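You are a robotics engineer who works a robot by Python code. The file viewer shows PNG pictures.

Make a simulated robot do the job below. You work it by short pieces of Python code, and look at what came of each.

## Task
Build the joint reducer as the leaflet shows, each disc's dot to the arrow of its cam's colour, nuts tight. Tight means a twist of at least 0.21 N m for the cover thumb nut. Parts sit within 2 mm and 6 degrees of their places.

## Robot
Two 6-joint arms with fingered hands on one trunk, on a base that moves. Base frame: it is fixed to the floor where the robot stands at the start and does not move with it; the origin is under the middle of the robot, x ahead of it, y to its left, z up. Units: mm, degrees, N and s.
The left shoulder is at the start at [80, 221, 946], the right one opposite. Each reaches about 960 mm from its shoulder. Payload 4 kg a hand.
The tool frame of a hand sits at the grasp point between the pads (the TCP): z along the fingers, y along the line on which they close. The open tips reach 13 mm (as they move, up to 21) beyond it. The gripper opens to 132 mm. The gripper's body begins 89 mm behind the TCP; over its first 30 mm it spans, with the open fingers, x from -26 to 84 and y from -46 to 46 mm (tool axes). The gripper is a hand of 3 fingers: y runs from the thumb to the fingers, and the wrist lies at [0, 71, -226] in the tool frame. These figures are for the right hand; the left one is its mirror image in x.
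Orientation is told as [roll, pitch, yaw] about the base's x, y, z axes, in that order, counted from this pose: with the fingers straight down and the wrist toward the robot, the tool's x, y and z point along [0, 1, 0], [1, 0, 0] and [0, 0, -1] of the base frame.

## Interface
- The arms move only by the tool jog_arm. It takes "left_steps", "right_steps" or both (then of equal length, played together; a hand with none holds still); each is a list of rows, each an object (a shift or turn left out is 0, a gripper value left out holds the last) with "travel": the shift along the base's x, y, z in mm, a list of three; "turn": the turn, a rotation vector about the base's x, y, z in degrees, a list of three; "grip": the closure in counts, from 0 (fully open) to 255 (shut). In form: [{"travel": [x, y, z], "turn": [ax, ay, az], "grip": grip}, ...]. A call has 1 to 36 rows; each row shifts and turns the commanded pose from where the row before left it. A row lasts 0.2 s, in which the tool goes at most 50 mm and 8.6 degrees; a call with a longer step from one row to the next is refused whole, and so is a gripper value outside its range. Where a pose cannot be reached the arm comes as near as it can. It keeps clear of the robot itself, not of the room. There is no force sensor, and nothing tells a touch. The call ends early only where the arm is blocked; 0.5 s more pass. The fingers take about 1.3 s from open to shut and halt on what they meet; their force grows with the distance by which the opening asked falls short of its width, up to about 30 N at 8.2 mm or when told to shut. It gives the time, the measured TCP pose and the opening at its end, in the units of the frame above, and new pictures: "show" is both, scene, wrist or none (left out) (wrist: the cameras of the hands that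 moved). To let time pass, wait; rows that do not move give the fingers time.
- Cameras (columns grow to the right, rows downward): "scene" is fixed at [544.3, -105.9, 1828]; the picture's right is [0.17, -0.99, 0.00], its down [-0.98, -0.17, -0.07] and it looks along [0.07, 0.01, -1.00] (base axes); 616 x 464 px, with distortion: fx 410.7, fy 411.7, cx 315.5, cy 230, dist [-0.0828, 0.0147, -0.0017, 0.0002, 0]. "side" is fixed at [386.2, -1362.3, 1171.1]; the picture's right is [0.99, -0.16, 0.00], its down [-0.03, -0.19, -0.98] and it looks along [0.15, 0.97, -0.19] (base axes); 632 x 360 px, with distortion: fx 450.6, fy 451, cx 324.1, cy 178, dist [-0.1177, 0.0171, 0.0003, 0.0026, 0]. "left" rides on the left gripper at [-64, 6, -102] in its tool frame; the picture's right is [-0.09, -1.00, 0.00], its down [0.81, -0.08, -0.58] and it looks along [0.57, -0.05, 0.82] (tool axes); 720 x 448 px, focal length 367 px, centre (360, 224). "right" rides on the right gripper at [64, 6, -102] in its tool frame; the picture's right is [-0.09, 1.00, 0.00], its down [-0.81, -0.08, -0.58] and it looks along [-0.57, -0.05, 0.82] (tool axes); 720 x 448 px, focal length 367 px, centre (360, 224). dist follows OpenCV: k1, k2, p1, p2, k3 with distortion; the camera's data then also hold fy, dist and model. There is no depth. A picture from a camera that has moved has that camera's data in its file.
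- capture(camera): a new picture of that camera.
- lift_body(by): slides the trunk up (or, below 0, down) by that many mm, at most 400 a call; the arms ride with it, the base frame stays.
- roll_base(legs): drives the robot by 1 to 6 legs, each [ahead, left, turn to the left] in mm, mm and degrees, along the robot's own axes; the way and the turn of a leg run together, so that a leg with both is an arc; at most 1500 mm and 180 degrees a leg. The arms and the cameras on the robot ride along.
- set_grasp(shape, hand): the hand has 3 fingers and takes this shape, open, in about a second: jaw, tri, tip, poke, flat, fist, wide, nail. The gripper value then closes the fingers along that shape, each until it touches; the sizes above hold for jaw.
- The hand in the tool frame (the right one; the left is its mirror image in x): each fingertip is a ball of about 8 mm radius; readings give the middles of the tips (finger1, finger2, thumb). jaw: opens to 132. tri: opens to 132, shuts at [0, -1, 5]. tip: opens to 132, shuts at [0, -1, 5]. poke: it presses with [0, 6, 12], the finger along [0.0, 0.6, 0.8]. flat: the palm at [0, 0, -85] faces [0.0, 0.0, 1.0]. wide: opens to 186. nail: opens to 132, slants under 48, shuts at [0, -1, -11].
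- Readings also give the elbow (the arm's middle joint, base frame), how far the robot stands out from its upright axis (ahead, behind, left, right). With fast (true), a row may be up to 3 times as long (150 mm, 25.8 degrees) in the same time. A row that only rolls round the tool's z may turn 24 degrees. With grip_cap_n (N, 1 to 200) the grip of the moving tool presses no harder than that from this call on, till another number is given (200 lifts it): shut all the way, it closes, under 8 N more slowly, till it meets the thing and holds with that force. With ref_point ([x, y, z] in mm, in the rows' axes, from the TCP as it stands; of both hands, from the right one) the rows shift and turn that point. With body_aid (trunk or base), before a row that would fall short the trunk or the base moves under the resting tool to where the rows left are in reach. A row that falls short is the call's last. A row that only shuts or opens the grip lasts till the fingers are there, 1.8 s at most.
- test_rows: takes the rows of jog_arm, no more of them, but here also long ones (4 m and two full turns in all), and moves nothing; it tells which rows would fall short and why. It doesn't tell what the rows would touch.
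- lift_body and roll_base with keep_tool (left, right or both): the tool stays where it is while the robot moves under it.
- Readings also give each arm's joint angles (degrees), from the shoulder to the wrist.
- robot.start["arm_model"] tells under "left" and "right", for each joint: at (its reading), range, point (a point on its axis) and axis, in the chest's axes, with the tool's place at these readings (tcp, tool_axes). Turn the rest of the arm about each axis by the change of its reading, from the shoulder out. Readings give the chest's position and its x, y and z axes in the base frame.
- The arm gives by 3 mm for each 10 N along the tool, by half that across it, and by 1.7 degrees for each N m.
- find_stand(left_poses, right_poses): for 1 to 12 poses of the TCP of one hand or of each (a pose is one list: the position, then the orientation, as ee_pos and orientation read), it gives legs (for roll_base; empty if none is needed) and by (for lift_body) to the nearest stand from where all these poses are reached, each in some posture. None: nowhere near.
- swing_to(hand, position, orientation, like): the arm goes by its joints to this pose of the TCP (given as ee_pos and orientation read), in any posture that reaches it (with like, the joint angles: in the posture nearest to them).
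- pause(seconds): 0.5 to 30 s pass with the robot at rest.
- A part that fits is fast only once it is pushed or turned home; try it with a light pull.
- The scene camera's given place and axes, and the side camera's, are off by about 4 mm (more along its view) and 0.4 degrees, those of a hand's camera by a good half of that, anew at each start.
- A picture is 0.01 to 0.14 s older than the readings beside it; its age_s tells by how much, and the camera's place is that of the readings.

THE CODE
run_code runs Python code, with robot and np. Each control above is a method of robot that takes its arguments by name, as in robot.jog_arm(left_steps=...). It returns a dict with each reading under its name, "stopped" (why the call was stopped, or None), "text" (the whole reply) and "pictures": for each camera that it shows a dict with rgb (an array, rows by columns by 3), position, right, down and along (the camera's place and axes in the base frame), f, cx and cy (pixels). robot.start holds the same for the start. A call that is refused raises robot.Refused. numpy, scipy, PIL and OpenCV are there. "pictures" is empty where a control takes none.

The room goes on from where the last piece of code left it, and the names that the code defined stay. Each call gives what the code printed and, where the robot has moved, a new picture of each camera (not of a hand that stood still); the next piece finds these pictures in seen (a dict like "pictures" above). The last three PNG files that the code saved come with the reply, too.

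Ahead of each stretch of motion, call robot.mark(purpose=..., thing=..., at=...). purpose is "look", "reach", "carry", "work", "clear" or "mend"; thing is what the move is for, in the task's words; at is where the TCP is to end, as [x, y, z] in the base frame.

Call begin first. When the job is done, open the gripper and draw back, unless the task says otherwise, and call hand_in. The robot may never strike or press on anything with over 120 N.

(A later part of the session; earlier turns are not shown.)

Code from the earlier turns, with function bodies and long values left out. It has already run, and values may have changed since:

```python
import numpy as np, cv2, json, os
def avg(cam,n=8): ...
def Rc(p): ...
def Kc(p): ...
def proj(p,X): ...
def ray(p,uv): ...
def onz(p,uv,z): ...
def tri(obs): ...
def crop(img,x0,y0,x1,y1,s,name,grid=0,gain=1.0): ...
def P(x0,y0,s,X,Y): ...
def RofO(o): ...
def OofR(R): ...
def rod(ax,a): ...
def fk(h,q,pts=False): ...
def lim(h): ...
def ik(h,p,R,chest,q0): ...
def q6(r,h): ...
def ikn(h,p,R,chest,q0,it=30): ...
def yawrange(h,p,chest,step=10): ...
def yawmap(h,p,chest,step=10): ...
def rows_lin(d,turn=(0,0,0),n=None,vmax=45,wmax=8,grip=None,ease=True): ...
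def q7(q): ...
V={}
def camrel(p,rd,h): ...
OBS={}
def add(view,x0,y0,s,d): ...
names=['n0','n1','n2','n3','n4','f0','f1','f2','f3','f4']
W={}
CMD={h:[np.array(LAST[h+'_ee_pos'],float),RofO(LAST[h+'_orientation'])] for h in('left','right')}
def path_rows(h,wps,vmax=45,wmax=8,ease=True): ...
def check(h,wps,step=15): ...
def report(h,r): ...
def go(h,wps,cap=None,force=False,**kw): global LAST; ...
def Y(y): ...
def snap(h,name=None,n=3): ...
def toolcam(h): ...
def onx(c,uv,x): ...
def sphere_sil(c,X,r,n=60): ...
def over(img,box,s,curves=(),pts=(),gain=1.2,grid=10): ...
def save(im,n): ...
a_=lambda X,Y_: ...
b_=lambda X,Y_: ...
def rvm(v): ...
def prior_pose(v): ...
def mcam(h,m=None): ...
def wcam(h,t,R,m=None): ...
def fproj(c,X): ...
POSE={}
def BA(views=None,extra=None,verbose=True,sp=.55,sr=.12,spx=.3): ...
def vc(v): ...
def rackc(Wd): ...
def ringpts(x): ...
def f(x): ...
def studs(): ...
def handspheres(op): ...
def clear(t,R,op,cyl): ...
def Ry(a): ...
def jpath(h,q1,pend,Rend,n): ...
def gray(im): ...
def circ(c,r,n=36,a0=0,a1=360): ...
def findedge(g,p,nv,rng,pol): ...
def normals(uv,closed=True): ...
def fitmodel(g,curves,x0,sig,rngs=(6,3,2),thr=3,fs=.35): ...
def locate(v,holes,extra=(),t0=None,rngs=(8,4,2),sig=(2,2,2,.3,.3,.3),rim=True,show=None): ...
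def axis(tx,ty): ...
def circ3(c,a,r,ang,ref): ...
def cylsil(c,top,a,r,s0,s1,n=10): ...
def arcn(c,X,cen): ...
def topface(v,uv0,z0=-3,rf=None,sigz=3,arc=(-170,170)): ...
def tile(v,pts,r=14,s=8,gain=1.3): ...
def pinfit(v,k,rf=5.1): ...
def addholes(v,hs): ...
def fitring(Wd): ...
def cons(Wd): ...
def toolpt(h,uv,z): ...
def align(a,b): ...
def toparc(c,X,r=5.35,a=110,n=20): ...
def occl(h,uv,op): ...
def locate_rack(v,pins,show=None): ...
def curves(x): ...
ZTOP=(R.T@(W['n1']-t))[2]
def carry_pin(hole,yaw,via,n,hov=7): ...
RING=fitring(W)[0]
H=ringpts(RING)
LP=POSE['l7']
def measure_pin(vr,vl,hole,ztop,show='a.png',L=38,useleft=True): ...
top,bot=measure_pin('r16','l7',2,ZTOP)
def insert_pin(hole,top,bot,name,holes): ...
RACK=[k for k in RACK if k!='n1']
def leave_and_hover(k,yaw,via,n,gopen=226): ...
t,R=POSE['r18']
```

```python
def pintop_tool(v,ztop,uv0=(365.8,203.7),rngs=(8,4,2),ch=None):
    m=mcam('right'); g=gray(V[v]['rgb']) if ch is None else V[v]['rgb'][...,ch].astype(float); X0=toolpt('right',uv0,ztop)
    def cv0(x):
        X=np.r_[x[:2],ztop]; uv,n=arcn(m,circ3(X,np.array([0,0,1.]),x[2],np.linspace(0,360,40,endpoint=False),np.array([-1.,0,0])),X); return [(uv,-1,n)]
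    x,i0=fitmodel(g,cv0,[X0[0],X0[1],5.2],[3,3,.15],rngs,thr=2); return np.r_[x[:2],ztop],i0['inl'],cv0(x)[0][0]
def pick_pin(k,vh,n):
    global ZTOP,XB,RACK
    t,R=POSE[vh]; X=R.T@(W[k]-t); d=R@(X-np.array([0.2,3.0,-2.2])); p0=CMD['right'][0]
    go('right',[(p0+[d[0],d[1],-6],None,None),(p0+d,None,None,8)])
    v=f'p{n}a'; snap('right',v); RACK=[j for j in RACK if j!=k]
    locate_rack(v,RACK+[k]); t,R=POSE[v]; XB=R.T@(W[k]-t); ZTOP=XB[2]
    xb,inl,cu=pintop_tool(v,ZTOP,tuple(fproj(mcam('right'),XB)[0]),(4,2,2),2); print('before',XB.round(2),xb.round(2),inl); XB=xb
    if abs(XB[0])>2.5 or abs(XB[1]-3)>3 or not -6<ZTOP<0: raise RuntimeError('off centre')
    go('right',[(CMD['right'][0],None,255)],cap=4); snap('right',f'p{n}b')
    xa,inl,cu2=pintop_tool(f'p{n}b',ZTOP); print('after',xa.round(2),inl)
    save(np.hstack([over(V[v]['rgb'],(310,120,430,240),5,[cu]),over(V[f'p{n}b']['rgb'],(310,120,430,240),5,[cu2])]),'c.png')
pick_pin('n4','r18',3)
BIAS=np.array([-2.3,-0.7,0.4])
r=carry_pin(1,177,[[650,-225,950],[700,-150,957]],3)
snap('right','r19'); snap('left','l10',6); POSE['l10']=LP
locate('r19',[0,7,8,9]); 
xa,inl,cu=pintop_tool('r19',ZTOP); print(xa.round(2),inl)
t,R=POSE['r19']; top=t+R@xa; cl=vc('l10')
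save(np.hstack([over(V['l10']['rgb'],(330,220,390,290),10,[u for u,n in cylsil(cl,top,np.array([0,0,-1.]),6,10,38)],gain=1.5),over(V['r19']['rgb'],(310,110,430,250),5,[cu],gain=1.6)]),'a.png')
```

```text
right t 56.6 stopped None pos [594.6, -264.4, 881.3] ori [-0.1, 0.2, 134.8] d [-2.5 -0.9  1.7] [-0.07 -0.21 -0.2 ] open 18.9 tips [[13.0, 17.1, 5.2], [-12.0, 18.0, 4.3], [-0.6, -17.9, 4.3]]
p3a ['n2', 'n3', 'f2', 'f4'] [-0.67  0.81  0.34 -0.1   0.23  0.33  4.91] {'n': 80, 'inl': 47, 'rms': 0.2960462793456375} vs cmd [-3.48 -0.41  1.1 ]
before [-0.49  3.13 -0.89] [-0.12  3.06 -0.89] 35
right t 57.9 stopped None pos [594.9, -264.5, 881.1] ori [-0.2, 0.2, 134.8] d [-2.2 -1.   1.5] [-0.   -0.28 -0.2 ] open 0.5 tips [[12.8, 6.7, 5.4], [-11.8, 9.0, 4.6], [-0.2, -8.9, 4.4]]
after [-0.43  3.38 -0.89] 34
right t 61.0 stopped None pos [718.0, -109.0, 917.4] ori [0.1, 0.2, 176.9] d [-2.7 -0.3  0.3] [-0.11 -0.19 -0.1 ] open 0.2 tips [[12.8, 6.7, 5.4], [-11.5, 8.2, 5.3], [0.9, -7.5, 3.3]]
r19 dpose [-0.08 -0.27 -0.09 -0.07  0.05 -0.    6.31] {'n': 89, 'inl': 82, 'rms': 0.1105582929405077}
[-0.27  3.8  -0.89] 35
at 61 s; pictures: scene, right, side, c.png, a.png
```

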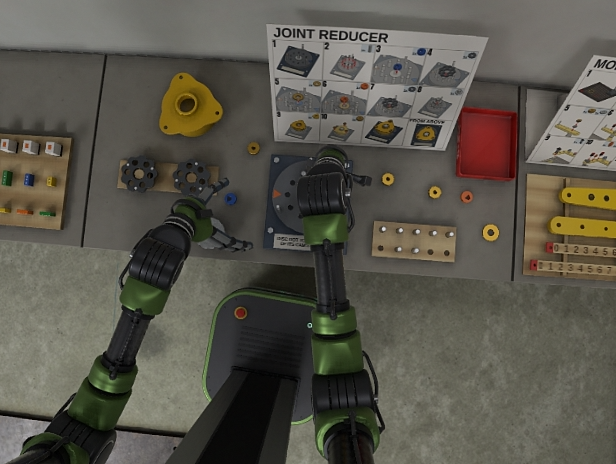

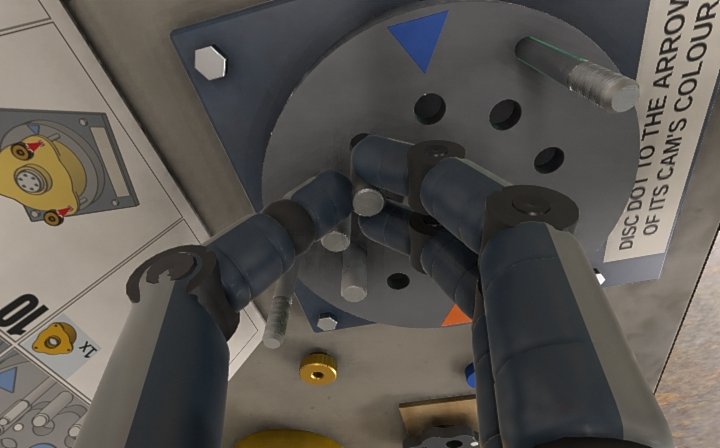

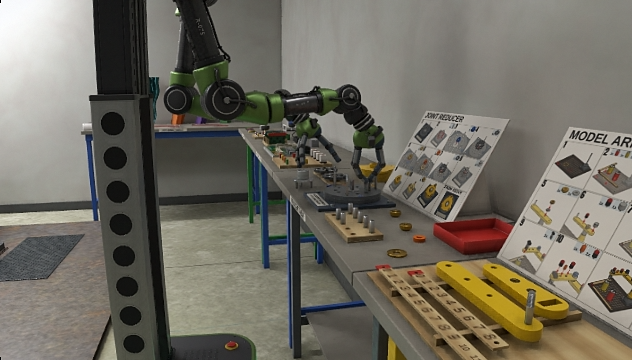

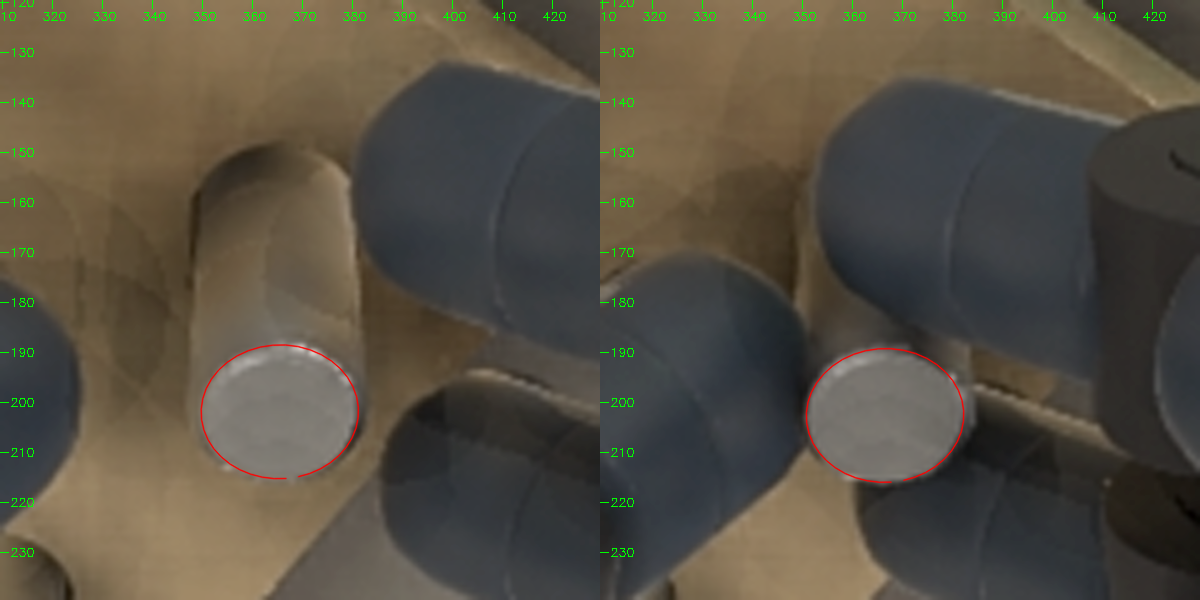

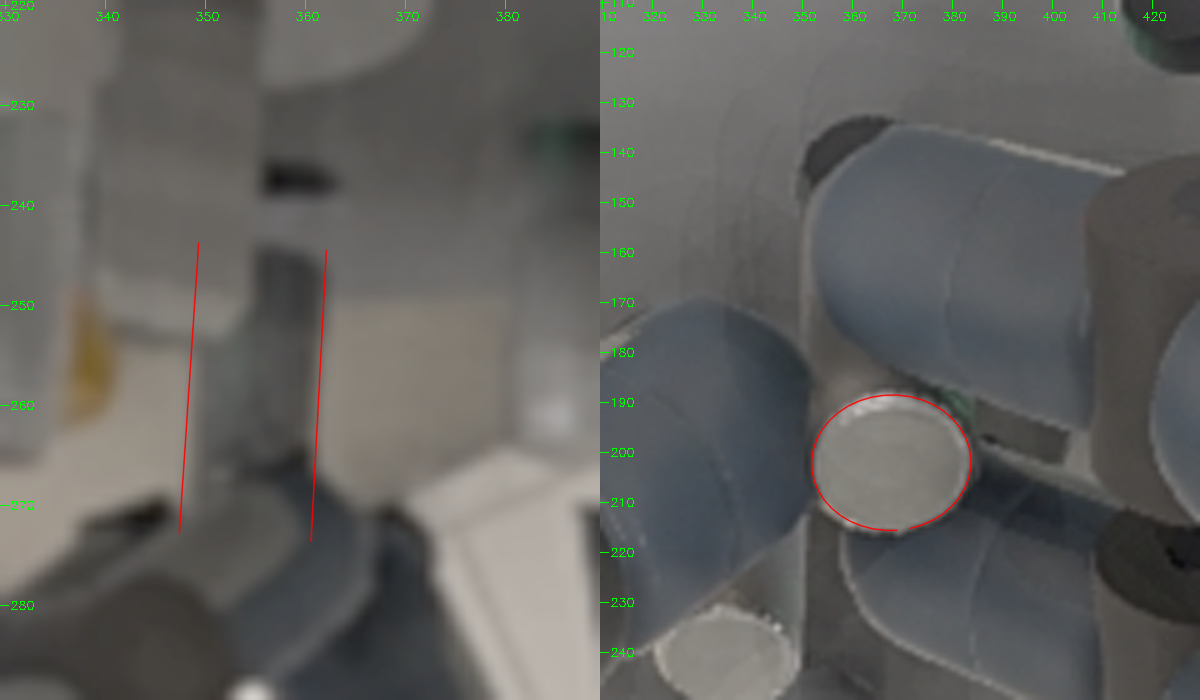

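```python
c=vc('r16'); g=gray(V['r16']['rgb'])
def curves(x):
    uv,n=arcn(c,circ(RING[:3]+[x[1],x[2],0],x[0],60,-60,250),RING[:3]); ok=~occl('right',uv,2); return [(uv[ok0],0,n[ok0])]
uv=fproj(c,circ(RING[:3],86,60,-60,250)); ok0=~occl('right',uv,2)
x,info=fitmodel(g,curves,[86,0,0],[3,.5,.5],(8,3,2)); print(x.round(2),info['n'],info['inl'],info['rms']); RB=x[0]
PLACED=[3,2]
def locate2(v,skip=(),show=None):
    p=V[v];h=p['hand'];t,R=prior_pose(p); g=gray(p['rgb']); op=p['rd'][h+'_opening']; c0=wcam(h,t,R); feats=[]
    def vis(X):
        uv=fproj(c0,X); return (~occl(h,uv,op))&(uv[:,0]>6)&(uv[:,0]<714)&(uv[:,1]>6)&(uv[:,1]<442)
    for i in range(10):
        if i in skip: continue
        if i in PLACED:
            X=circ3(H[i]+[0,0,29],np.array([0,0,1.]),5.15,np.linspace(-110,110,14),H[i]-c0['position']); ok=vis(X)
            if ok.sum()>8: feats.append((X,ok,-1,H[i]+[0,0,29]))
        else:
            X=circ(H[i],6.32,28); ok=vis(X)
            if ok.sum()>8: feats.append((X,ok,1,H[i]))
    X=circ(RING[:3],RB,120); ok=vis(X); feats.append((X,ok,0,RING[:3]))
    def curves(x):
        c=wcam(h,t+x[:3],rvm(x[3:6])@R); out=[]
        for X,ok,pol,cen in feats:
            uv,n=arcn(c,X,cen); out.append((uv[ok],pol,n[ok]))
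        return out
    x,info=fitmodel(g,curves,np.zeros(6),[1,1,1,.15,.15,.15],(6,3,2))
    POSE[v]=(t+x[:3],rvm(x[3:6])@R); print(v,'dpose',x.round(2),{k:info[k] for k in('n','inl')},round(info['rms'],2),'vs cmd',(POSE[v][0]-p['cmd'][0]).round(2))
    if show: save(over(p['rgb'],(0,0,720,448),2,pts=info['pts'],grid=0),show)
locate2('r19',skip=[1],show='b.png')
top,bot=measure_pin('r19','l10',1,ZTOP)
```

```text
[8.584e+01 1.200e-01 3.000e-02] 30 28 0.12883402670610403
r19 dpose [-0.05 -0.34 -0.38  0.1   0.14 -0.03] {'n': 203, 'inl': 188} 0.18 vs cmd [-2.77 -1.04 -0.06]
topT [-0.27  3.8  -0.89] 35 tilt [ 1.12 -1.12  5.77 -1.4 ] 28 / 28 0.14 botT [ 0.39  3.06 35.7 ] top-hole [-1.04  0.26 44.53] bot-hole [-0.32 -0.45  7.95]
at 61 s; pictures: b.png, a.png
```

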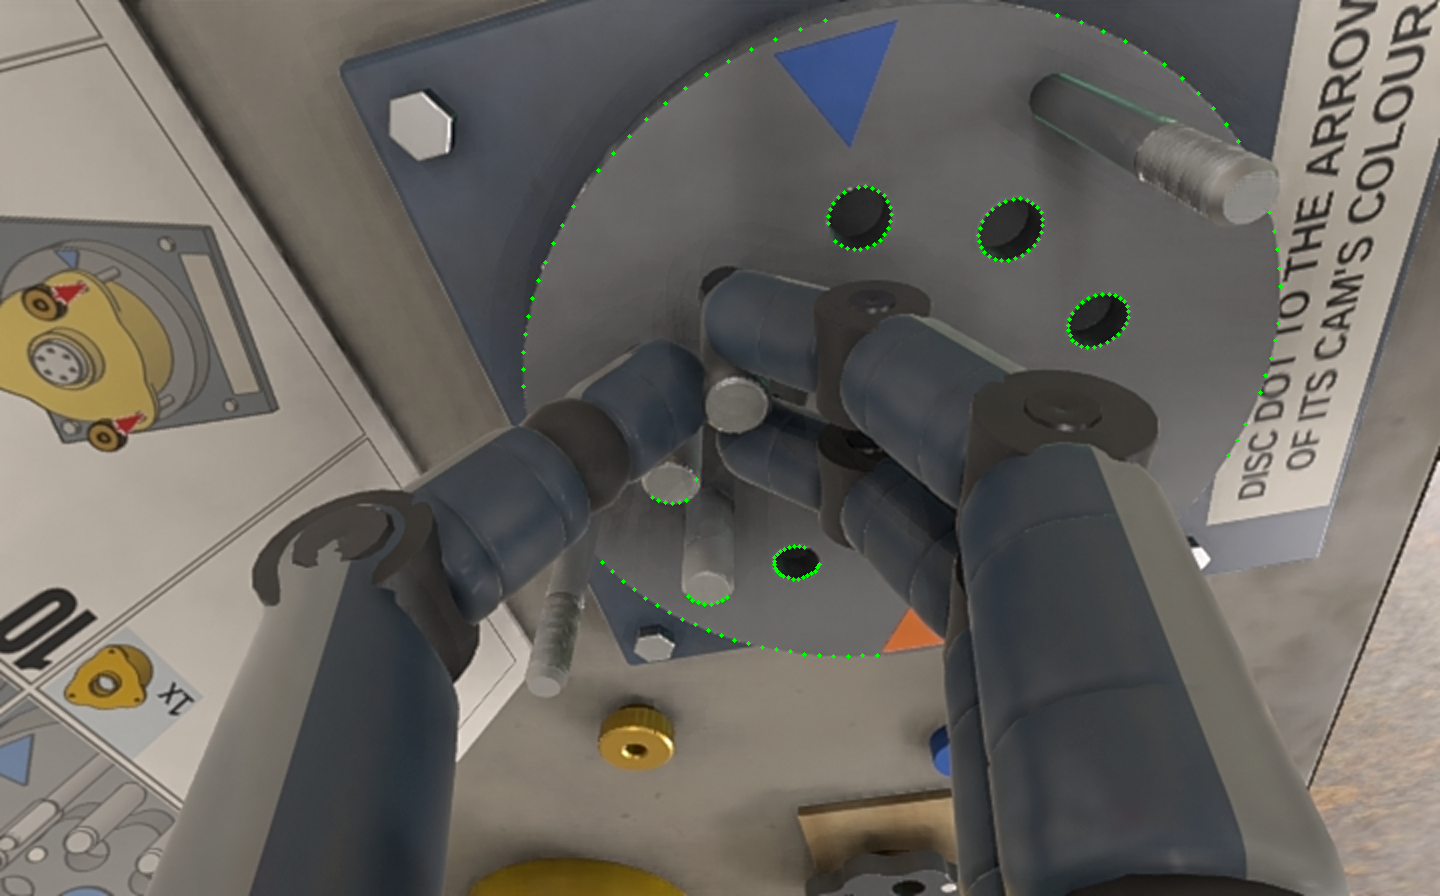

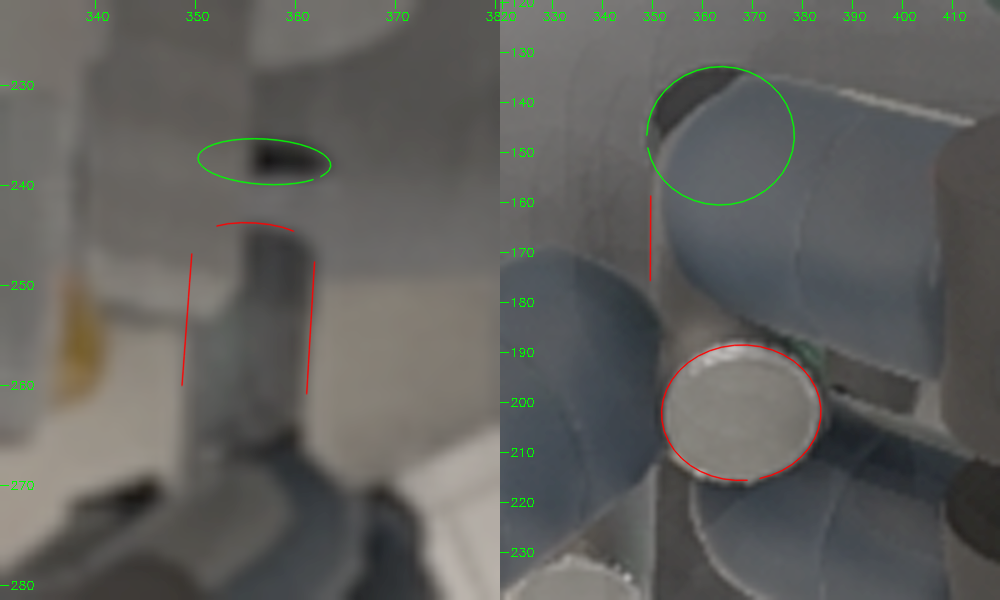

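```python
def insert_pin(hole,top,bot,name,topT0):
    p0=CMD['right'][0]; eb=bot-H[hole]; et=top-H[hole]
    w=[(p0+[-eb[0],-eb[1],-(eb[2]-2.5)],None,None,5),(p0+[-eb[0],-eb[1],-(eb[2]+2.5)],None,None,2.6),(p0+[-et[0]*.7-eb[0]*.3,-et[1]*.7-eb[1]*.3,-(eb[2]+8.7)],None,None,3.2)]
    go('right',w,ease=False)
    snap('right',name); locate2(name,skip=[hole]); t,R=POSE[name]
    topT,inl,cu=pintop_tool(name,ZTOP); e=t+R@topT-H[hole]; sl=topT-topT0
    ok=inl>20 and np.abs(sl[:2]).max()<1.3 and e[2]<31.5 and np.hypot(e[0],e[1])<2.6
    print('shift in grip',sl.round(2),inl,'top-hole',e.round(2),'OK' if ok else 'CHECK')
    save(over(V[name]['rgb'],(310,110,430,250),4,[cu],gain=1.6),'b.png')
    if not ok: raise RuntimeError('check pin')
    PLACED.append(hole)
ZTOP=-2.0; xa=pintop_tool('r19',ZTOP)[0]; t,R=POSE['r19']; top=t+R@xa
insert_pin(1,top,bot,'r20',xa)
RBIAS=np.array([-2.8,-0.2,0.5])
def leave_and_hover(k,yaw,via,n,gopen=226):
    R=Y(yaw); tp=W[k]-R@[0,3,0]-RBIAS; p0=CMD['right'][0]; y0=OofR(CMD['right'][1])[2]; y0=y0+360*round((yaw-y0)/360)
    robot.mark(purpose='clear',thing=f'ring pin {n-1}',at=[float(p0[0]),float(p0[1]),953])
    go('right',[(p0,None,gopen)])
    robot.mark(purpose='reach',thing=f'ring pin {n}',at=[float(tp[0]),float(tp[1]),879])
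    pts=[np.r_[p0[:2],953]]+[np.array(v,float) for v in via]+[np.array([tp[0],tp[1],922])]
    Ls=np.r_[0,np.cumsum([np.linalg.norm(b-a) for a,b in zip(pts[:-1],pts[1:])])]
    wps=[(p0+[0,0,20],None,None,12),(pts[0],None,None,25)]+[(p,Y(y0+(yaw-y0)*l/Ls[-1]),218,42) for p,l in zip(pts[1:],Ls[1:])]+[(np.array([tp[0],tp[1],900]),R,218,22)]
    return go('right',wps)
def locate_rack(v,pins,show=None):
    p=V[v];h=p['hand'];t,R=prior_pose(p); gb=p['rgb'][...,2].astype(float); g=gray(p['rgb']); op=p['rd'][h+'_opening']
    c0=wcam(h,t,R); feats=[]
    def vis(X):
        uv=fproj(c0,X); return (~occl(h,uv,op))&(uv[:,0]>6)&(uv[:,0]<714)&(uv[:,1]>6)&(uv[:,1]<442)
    for k in names:
        if k in pins:
            X=circ3(W[k],np.array([0,0,1.]),5.2,np.linspace(0,360,28,endpoint=False),W[k]-c0['position']); ok=vis(X)
            if ok.sum()>20: feats.append((X,ok,-1,W[k],gb))
        else:
            cen=np.r_[W[k][:2],W[k][2]-27.5]; X=circ(cen,6.75,28); ok=vis(X)
            if ok.sum()>14: feats.append((X,ok,1,cen,g))
    def curves(x):
        c=wcam(h,t+x[:3],rvm(x[3:6])@R); out=[]
        for X,ok,pol,cen,gg in feats:
            uv,n=arcn(c,X,cen); out.append((uv[ok],pol,n[ok],gg))
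        return out
    x,info=fitmodel(g,curves,np.zeros(6),[.7,.7,.6,.1,.1,.1],(5,3,2),fs=.6)
    POSE[v]=(t+x[:3],rvm(x[3:6])@R); print(v,len(feats),x.round(2),info['n'],info['inl'],'vs cmd',(POSE[v][0]-p['cmd'][0]).round(2))
    if show: save(over(p['rgb'],(200,50,500,320),3,[c[0] for c in curves(x)]),show)
leave_and_hover('n3',135,[[680,-180,953],[625,-265,948]],4)
snap('right','p4h'); locate_rack('p4h',RACK,'a.png'); t,R=POSE['p4h']; print((R.T@(W['n3']-t)).round(2))
```

```text
right t 62.6 stopped None pos [719.9, -108.4, 901.8] ori [0.1, 0.2, 176.9] d [-1.7 -0.2  1.3] [-0.11 -0.19 -0.1 ] open 0.2 tips [[12.8, 6.7, 5.4], [-11.5, 8.2, 5.3], [0.9, -7.5, 3.3]]
r20 dpose [-0.01  0.21 -0.89  0.09  0.1   0.03] {'n': 204, 'inl': 183} 0.22 vs cmd [-2.27 -0.76  0.09]
shift in grip [-0.09 -0.04  0.  ] 40 top-hole [ 0.31  0.38 29.15] OK
right t 63.7 stopped None pos [720.0, -108.2, 901.7] ori [0.1, 0.2, 176.9] d [-1.6  0.   1.2] [-0.11 -0.19 -0.1 ] open 16.4 tips [[12.5, 16.0, 4.5], [-11.4, 16.3, 5.6], [0.3, -17.0, 4.3]]
right t 66.8 stopped None pos [598.0, -303.5, 901.8] ori [0.1, 0.2, 135.1] d [-2.5 -0.4  1.8] [-0.21 -0.07  0.1 ] open 19.4 tips [[11.4, 17.5, 5.0], [-12.1, 17.2, 4.8], [0.3, -18.9, 3.6]]
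p4h 6 [-0.16 -0.29 -0.74  0.08  0.11  0.01] 159 94 vs cmd [-2.92 -0.97  0.71]
[-0.67  3.49 19.13]
at 67 s; pictures: scene, right, side, b.png, a.png
```

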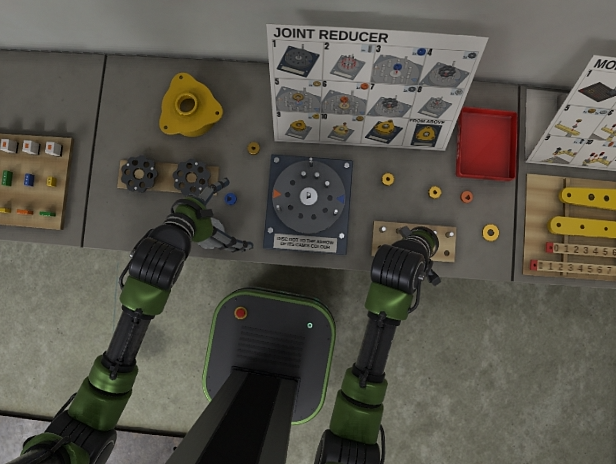

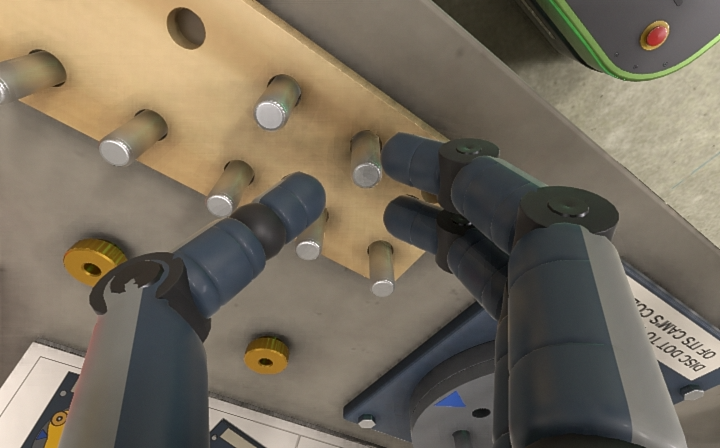

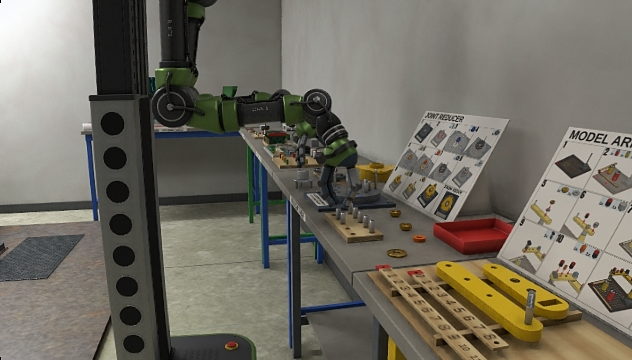

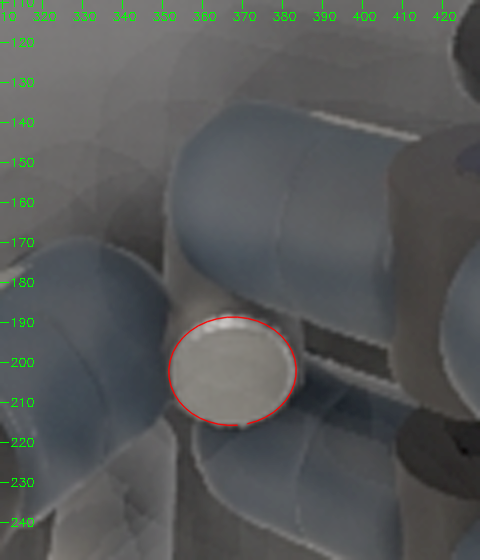

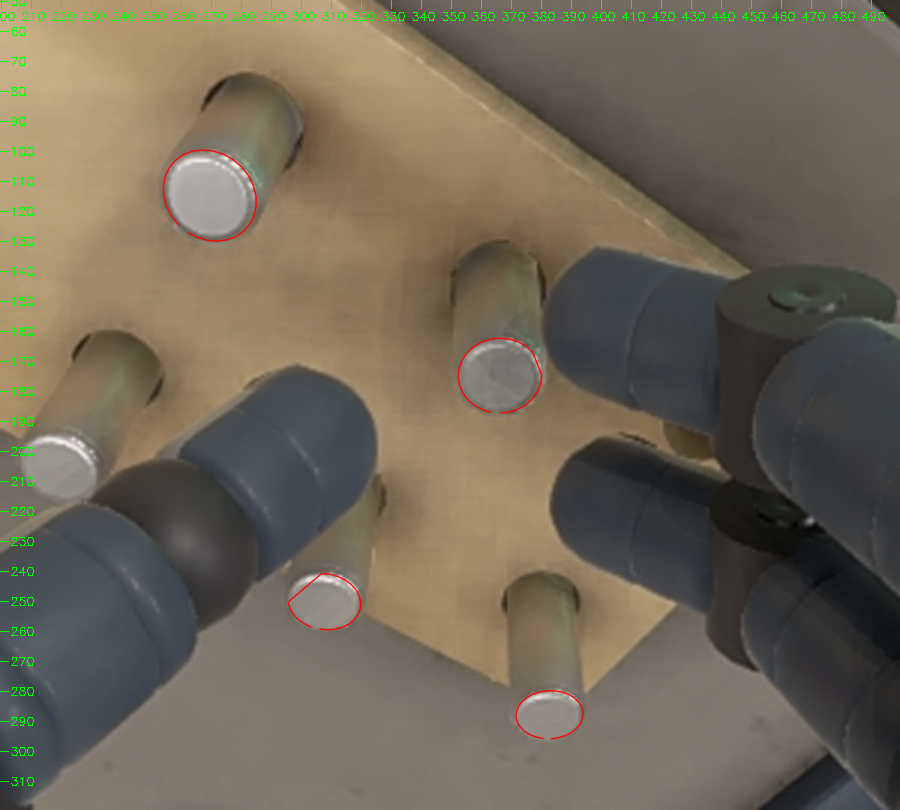

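```python
pick_pin('n3','p4h',4)
BIAS=np.array([-2.5,-0.8,0.2])
r=carry_pin(0,141,[[650,-240,950],[685,-170,957]],4)
def hover_measure(n,hole,useleft=True):
    snap('right',f'p{n}c'); snap('left',f'p{n}l',6); POSE[f'p{n}l']=LP
    locate2(f'p{n}c',skip=[hole])
    top,bot=measure_pin(f'p{n}c',f'p{n}l',hole,ZTOP,useleft=useleft); return top,bot,pintop_tool(f'p{n}c',ZTOP)[0]
top,bot,xa=hover_measure(4,0)
```

```text
right t 67.8 stopped None pos [598.8, -302.7, 879.7] ori [0.0, 0.2, 135.1] d [-1.9 -0.5  1. ] [-0.14 -0.14  0.1 ] open 19.4 tips [[11.4, 17.5, 5.0], [-12.1, 17.2, 4.8], [0.3, -18.9, 3.6]]
p4a 6 [-0.18  0.05  0.27  0.05  0.11  0.06] 168 105 vs cmd [-1.8  -0.94  0.73]
before [ 1.01  3.78 -2.18] [ 1.05  3.77 -2.18] 31
right t 69.2 stopped None pos [598.7, -302.9, 879.8] ori [0.0, 0.2, 135.1] d [-2.  -0.7  1.1] [-0.14 -0.14  0.1 ] open 0.4 tips [[12.0, 7.6, 4.9], [-11.8, 11.3, 5.6], [0.2, -7.4, 4.2]]
after [-1.39  4.53 -2.18] 33
right t 72.3 stopped None pos [690.6, -121.9, 917.2] ori [-0.1, 0.2, 140.9] d [-1.3  0.8  1.2] [-0.05 -0.22 -0.1 ] open 0.2 tips [[12.5, 6.0, 3.5], [-11.8, 10.8, 6.7], [-0.1, -7.0, 4.0]]
p4c dpose [ 0.7   0.15 -0.56  0.01 -0.04  0.02] {'n': 179, 'inl': 160} 0.21 vs cmd [-0.6   0.96  0.77]
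topT [-1.04  5.7  -2.18] 33 tilt [ 0.18 -5.12  5.77 -0.99] 25 / 27 0.23 botT [ 1.52  3.69 34.68] top-hole [ 0.79  4.38 45.54] bot-hole [0.91 1.07 8.69]
at 72 s; pictures: scene, right, side, c.png, a.png
```

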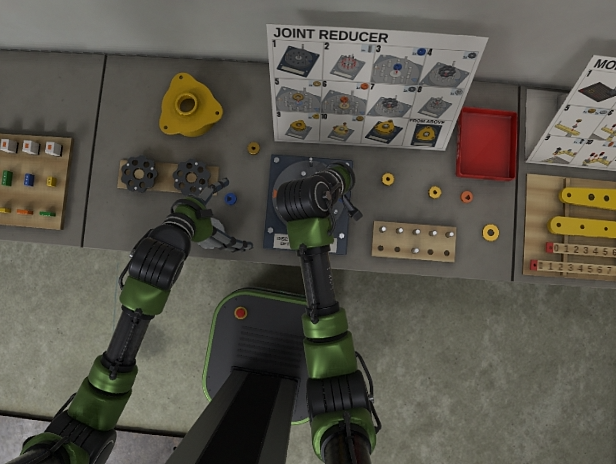

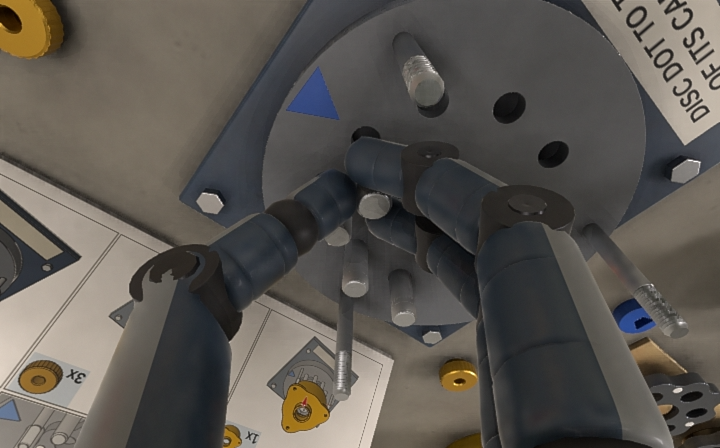

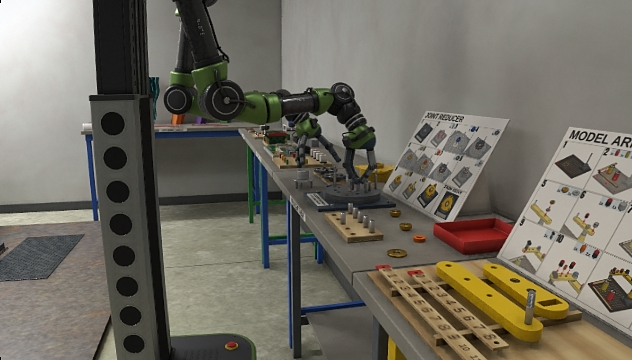

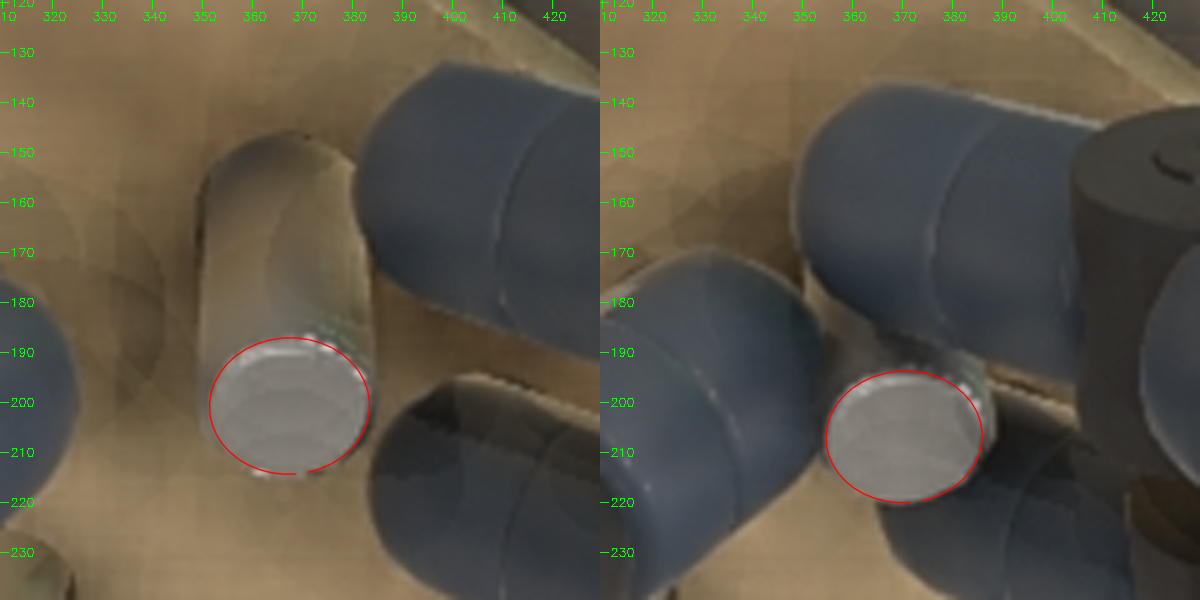

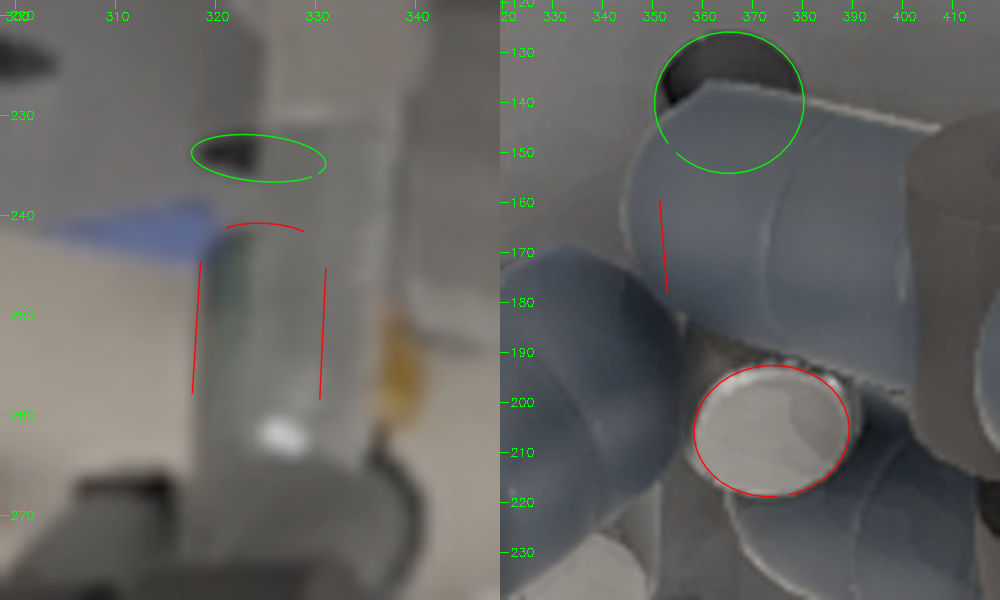

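```python
sdp=avg('side',10)
sh=np.array([-2.15,-2.15]); ST_=studs()
a=(bot-top)/np.linalg.norm(bot-top)
def sil2(p,top,a,r,s0,s1):
    d=np.array(p['position'])-top; w=np.cross(a,d); w/=np.linalg.norm(w)
    return [proj(p,[top+a*s0+sg*r*w,top+a*s1+sg*r*w])+sh for sg in(1,-1)]
dn=np.array([0,0,-1.])
cu=[proj(sdp,circ(H[0],6.3))+sh]+[q for x,y in ST_ for q in sil2(sdp,np.array([x,y,935]),dn,4,20,60)]+[(q,1) for q in sil2(sdp,top,a,6,18,38)]
save(np.hstack([over(sdp['rgb'],(340,170,380,200),20,cu,gain=1.5,grid=5),over(sdp['rgb'],(345,170,375,200),20,gain=1.5,grid=5)]),'a.png')
cl=vc('p4l'); gl=gray(V['p4l']['rgb'])
for L in (37,38):
    def curves(x):
        a=axis(x[0],x[1]); ss=cylsil(cl,top,a,5.75,L-18,L-2,12); uv,n=min(ss,key=lambda s:s[0][:,0].mean()); cu=[(uv,1,n)]
        b=top+a*L; uv,n=arcn(cl,circ3(b,a,5.1,np.linspace(-60,60,13),cl['position']-b),b); k=uv[:,0]<323.3 if 'kk' not in G else G['kk']; G['kk']=k; cu.append((uv[k],1,n[k])); return cu
    G={}
    xx,info=fitmodel(gl,curves,[0.2,-5.1],[3,3],(2,1.5),thr=1.); b=top+axis(*xx)*L; t,R=POSE['p4c']
    print(L,xx.round(2),info['inl'],info['n'],(b-H[0]).round(2),(R.T@(b-t)).round(2))
save(over(V['p4l']['rgb'],(305,228,340,272),20,[c[0] for c in curves(xx)],gain=1.5,grid=5),'b.png')
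```

```text
37 [ 0.87 -6.54] 17 17 [1.35 0.16 8.79] [ 1.95  2.77 34.58]
38 [ 2.34 -9.6 ] 17 17 [ 2.32 -1.95  8.11] [ 2.98  0.69 35.27]
at 72 s; pictures: a.png, b.png
```

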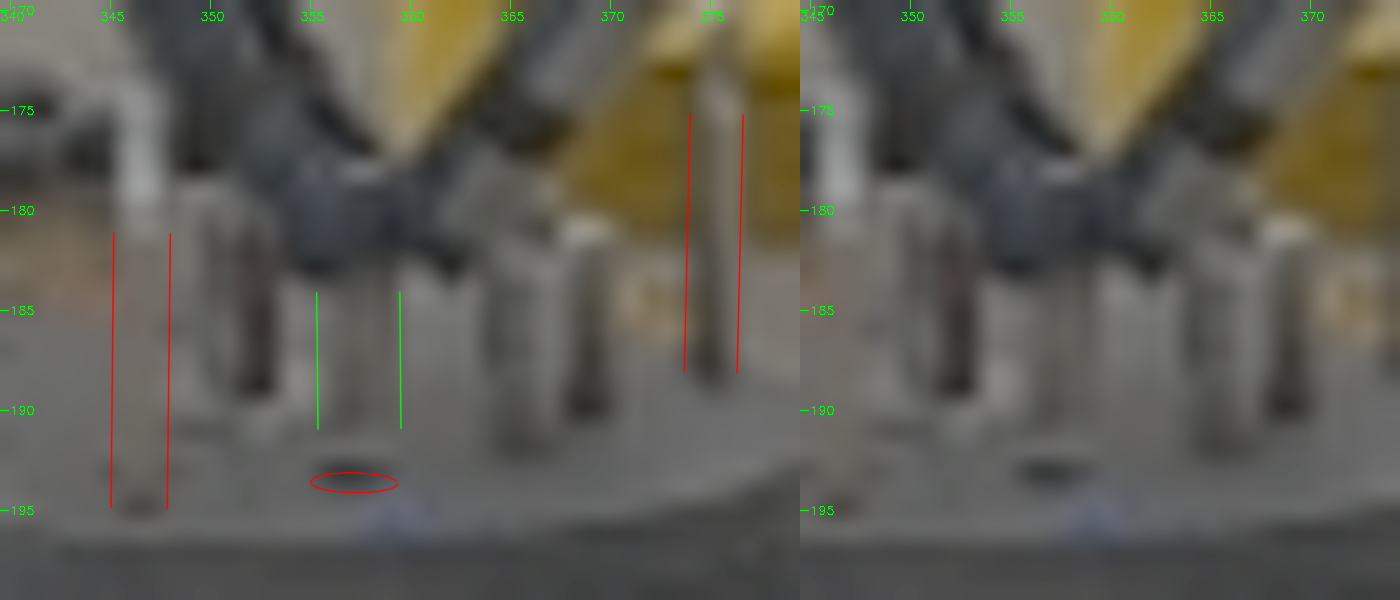

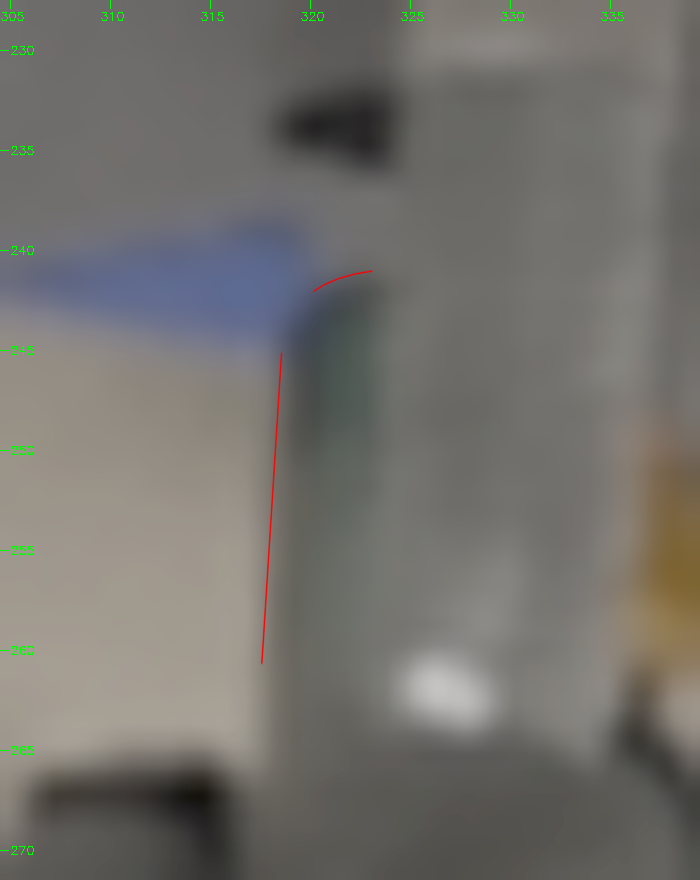

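```python
bot=H[0]+[1.15,0.5,8.4]
insert_pin(0,top,bot,'p4d',xa)
leave_and_hover('n2',135,[[675,-190,953],[625,-300,946]],5)
snap('right','p5h'); locate_rack('p5h',RACK); t,R=POSE['p5h']; print((R.T@(W['n2']-t)).round(2))
```

```text
right t 73.9 stopped None pos [690.1, -125.1, 900.8] ori [-0.1, 0.2, 140.9] d [-1.   0.8  1.9] [-0.05 -0.22 -0.1 ] open 0.2 tips [[11.7, 6.0, 4.4], [-11.8, 10.8, 6.7], [-0.1, -7.0, 4.0]]
p4d dpose [-0.6   0.58  0.63  0.04 -0.08 -0.02] {'n': 173, 'inl': 145} 0.24 vs cmd [-1.52  1.03  1.41]
shift in grip [ 0.32 -0.19  0.  ] 37 top-hole [-1.08  0.87 29.09] OK
right t 75.0 stopped None pos [690.5, -126.2, 900.7] ori [-0.1, 0.2, 140.9] d [-0.6 -0.3  1.8] [-0.05 -0.22 -0.1 ] open 15.3 tips [[11.7, 16.4, 6.1], [-13.0, 16.1, 4.7], [0.3, -16.3, 4.0]]
right t 78.0 stopped None pos [601.6, -343.8, 899.4] ori [-0.3, 0.1, 134.9] d [-2.5 -1.  -0.6] [ 0.14 -0.28 -0.1 ] open 19.0 tips [[11.9, 17.7, 4.8], [-12.1, 17.6, 4.4], [-0.2, -17.7, 3.7]]
p5h 7 [ 0.03  0.23  0.72 -0.    0.11 -0.03] 185 132 vs cmd [-2.37 -0.32 -0.04]
[ 0.25  3.41 18.37]
at 78 s; pictures: scene, right, side, b.png
```

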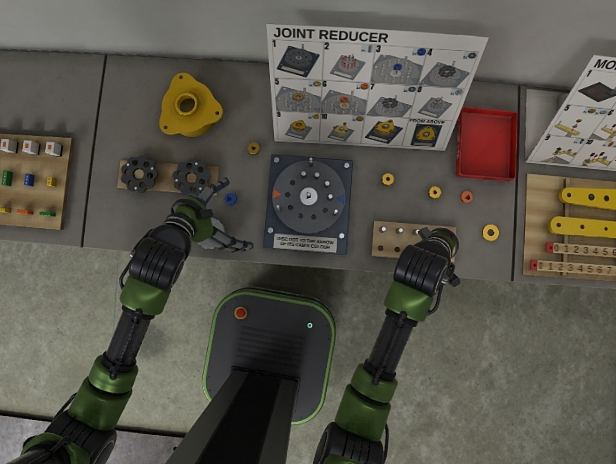

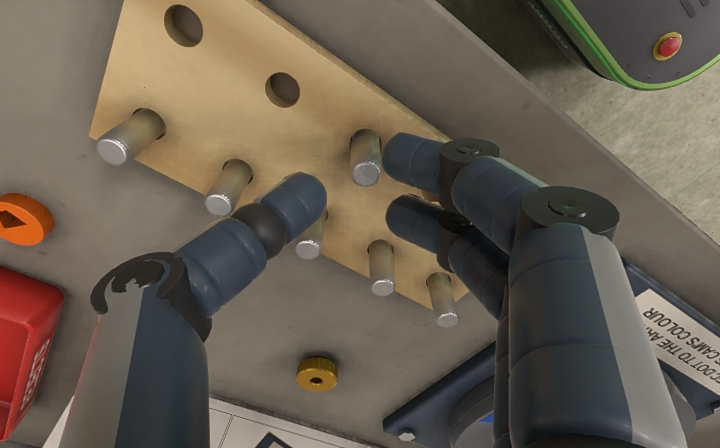

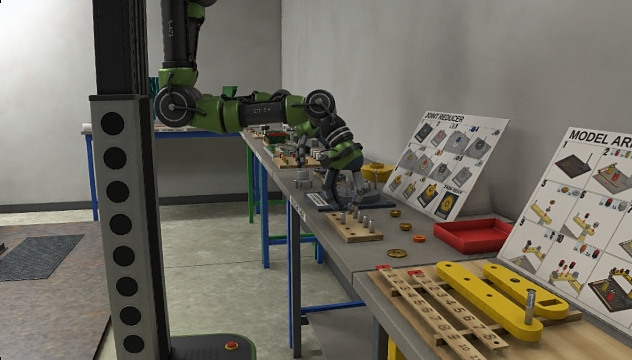

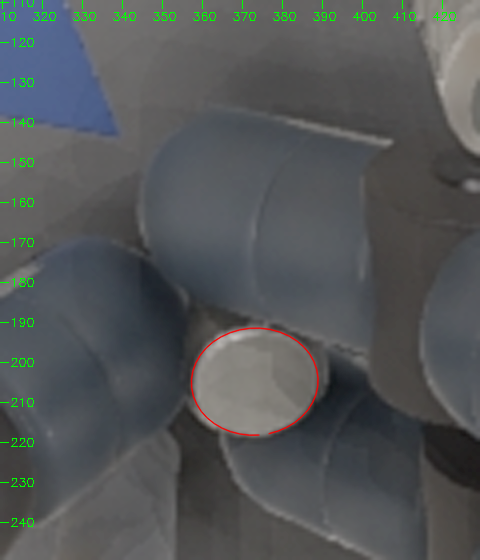

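```python
AIM=np.array([-0.1,2.6,-2.2])
def pick_pin(k,vh,n):
    global ZTOP,XB,RACK
    t,R=POSE[vh]; X=R.T@(W[k]-t); d=R@(X-AIM); p0=CMD['right'][0]
    go('right',[(p0+[d[0],d[1],-6],None,None),(p0+d,None,None,8)])
    v=f'p{n}a'; snap('right',v); RACK=[j for j in RACK if j!=k]
    locate_rack(v,RACK+[k]); t,R=POSE[v]; XB=R.T@(W[k]-t); ZTOP=XB[2]
    xb,inl,cu=pintop_tool(v,ZTOP,tuple(fproj(mcam('right'),XB)[0]),(4,2,2),2); print('before',XB.round(2),xb.round(2),inl); XB=xb
    if abs(XB[0])>2.5 or abs(XB[1]-3)>3 or not -6<ZTOP<0: raise RuntimeError('off centre')
    go('right',[(CMD['right'][0],None,255)],cap=3.5); snap('right',f'p{n}b')
    xa,inl,cu2=pintop_tool(f'p{n}b',ZTOP); print('after',xa.round(2),inl)
def measure_pin(vr,vl,hole,ztop,show='a.png',L=37.2,useleft=True,sides=(0,1),useright=None):
    t,R=POSE[vr]; c=vc(vr); g=gray(V[vr]['rgb'])
    topT,inl,cu0=pintop_tool(vr,ztop); top=t+R@topT
    bp=R@(np.r_[XB[:2]-0.3*(topT[:2]-XB[:2])*[1,0]+[0,-0.4],ztop+L]-topT); x0=np.degrees(np.arctan(bp[:2]/-bp[2]))
    if useright is None: useright=topT[1]<4.3
    cl=vc(vl); gl=gray(V[vl]['rgb'])
    def curves(x):
        a=axis(x[0],x[1]); Lx=L+x[3]; cu=[]
        if useleft:
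            ss=sorted(cylsil(cl,top,a,x[2],L-15,L-2.5),key=lambda s:s[0][:,0].mean())
            cu=[(ss[i][0],0,ss[i][1],gl) for i in sides]
            b=top+a*Lx; uv,n=arcn(cl,circ3(b,a,5.1,np.linspace(-45,45,7),cl['position']-b),b); cu.append((uv,1,n,gl))
        if useright:
            ss=cylsil(c,top,a,6,18,32,8); uv,n=min(ss,key=lambda s:s[0][:,0].mean()); cu.append((uv,0,n,g))
        return cu
    xx,info=fitmodel(gl,curves,[x0[0],x0[1],5.75,0],[2,2,.1,.7],(2.5,2,1.5),thr=1.2)
    bot=top+axis(*xx[:2])*(L+xx[3]+.5)
    print('topT',topT.round(2),inl,'prior',x0.round(1),'tilt',xx.round(2),info['inl'],'/',info['n'],round(info['rms'],2),'botT',(R.T@(bot-t)).round(2),'top-hole',(top-H[hole]).round(2),'bot-hole',(bot-H[hole]).round(2))
    cu=curves(xx); u=fproj(cl,H[hole])[0].astype(int)
    save(np.hstack([over(V[vl]['rgb'],(u[0]-25,u[1]-15,u[0]+25,u[1]+45),10,[q[0] for q in cu if q[3] is gl]+[(fproj(cl,circ(H[hole],6.3)),1)],gain=1.5),over(V[vr]['rgb'],(320,120,420,240),5,[q[0] for q in cu if q[3] is g]+[cu0,(fproj(c,circ(H[hole],6.3)),1)],gain=1.6)]),show)
    return top,bot
pick_pin('n2','p5h',5)
BIAS=np.array([-1.6,0,0.7])
r=carry_pin(9,127,[[610,-250,950],[622,-150,957],[632,-118,957]],5)
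top,bot,xa=hover_measure(5,9)
```

```text
right t 79.1 stopped None pos [601.3, -343.5, 881.2] ori [-0.3, 0.2, 135.0] d [-2.  -1.   1.8] [ 0.07 -0.35  0.  ] open 19.0 tips [[11.9, 17.7, 4.8], [-12.1, 17.6, 4.4], [-0.2, -17.7, 3.7]]
p5a 7 [-0.16 -0.28  0.23 -0.07  0.14 -0.01] 196 145 vs cmd [-2.59 -0.52  1.62]
before [-0.39  2.59 -0.55] [-0.31  2.65 -0.55] 36
right t 80.6 stopped None pos [601.1, -343.5, 881.3] ori [-0.3, 0.2, 134.9] d [-2.2 -1.   1.9] [ 0.07 -0.35 -0.1 ] open 0.0 tips [[11.7, 7.1, 5.0], [-11.7, 10.3, 6.4], [0.2, -9.1, 4.3]]
after [-0.92  4.1  -0.55] 25
right t 84.0 stopped None pos [658.3, -116.6, 916.9] ori [-0.3, -0.1, 127.0] d [-2.1  0.6 -0.3] [ 0.26 -0.18 -0.  ] open 0.0 tips [[11.7, 7.1, 5.0], [-11.7, 10.3, 6.4], [0.2, -9.1, 4.3]]
p5c dpose [ 0.08  0.69 -1.35  0.02 -0.06 -0.09] {'n': 133, 'inl': 114} 0.23 vs cmd [-2.91  0.89 -1.23]
topT [-1.03  3.86 -0.55] 35 prior [ 0.5 -2.7] tilt [-0.42 -3.75  5.77 -0.3 ] 34 / 35 0.16 botT [ 0.81  2.03 36.76] top-hole [-0.64  2.22 43.08] bot-hole [-0.92 -0.23  5.76]
at 84 s; pictures: scene, right, side, a.png
```

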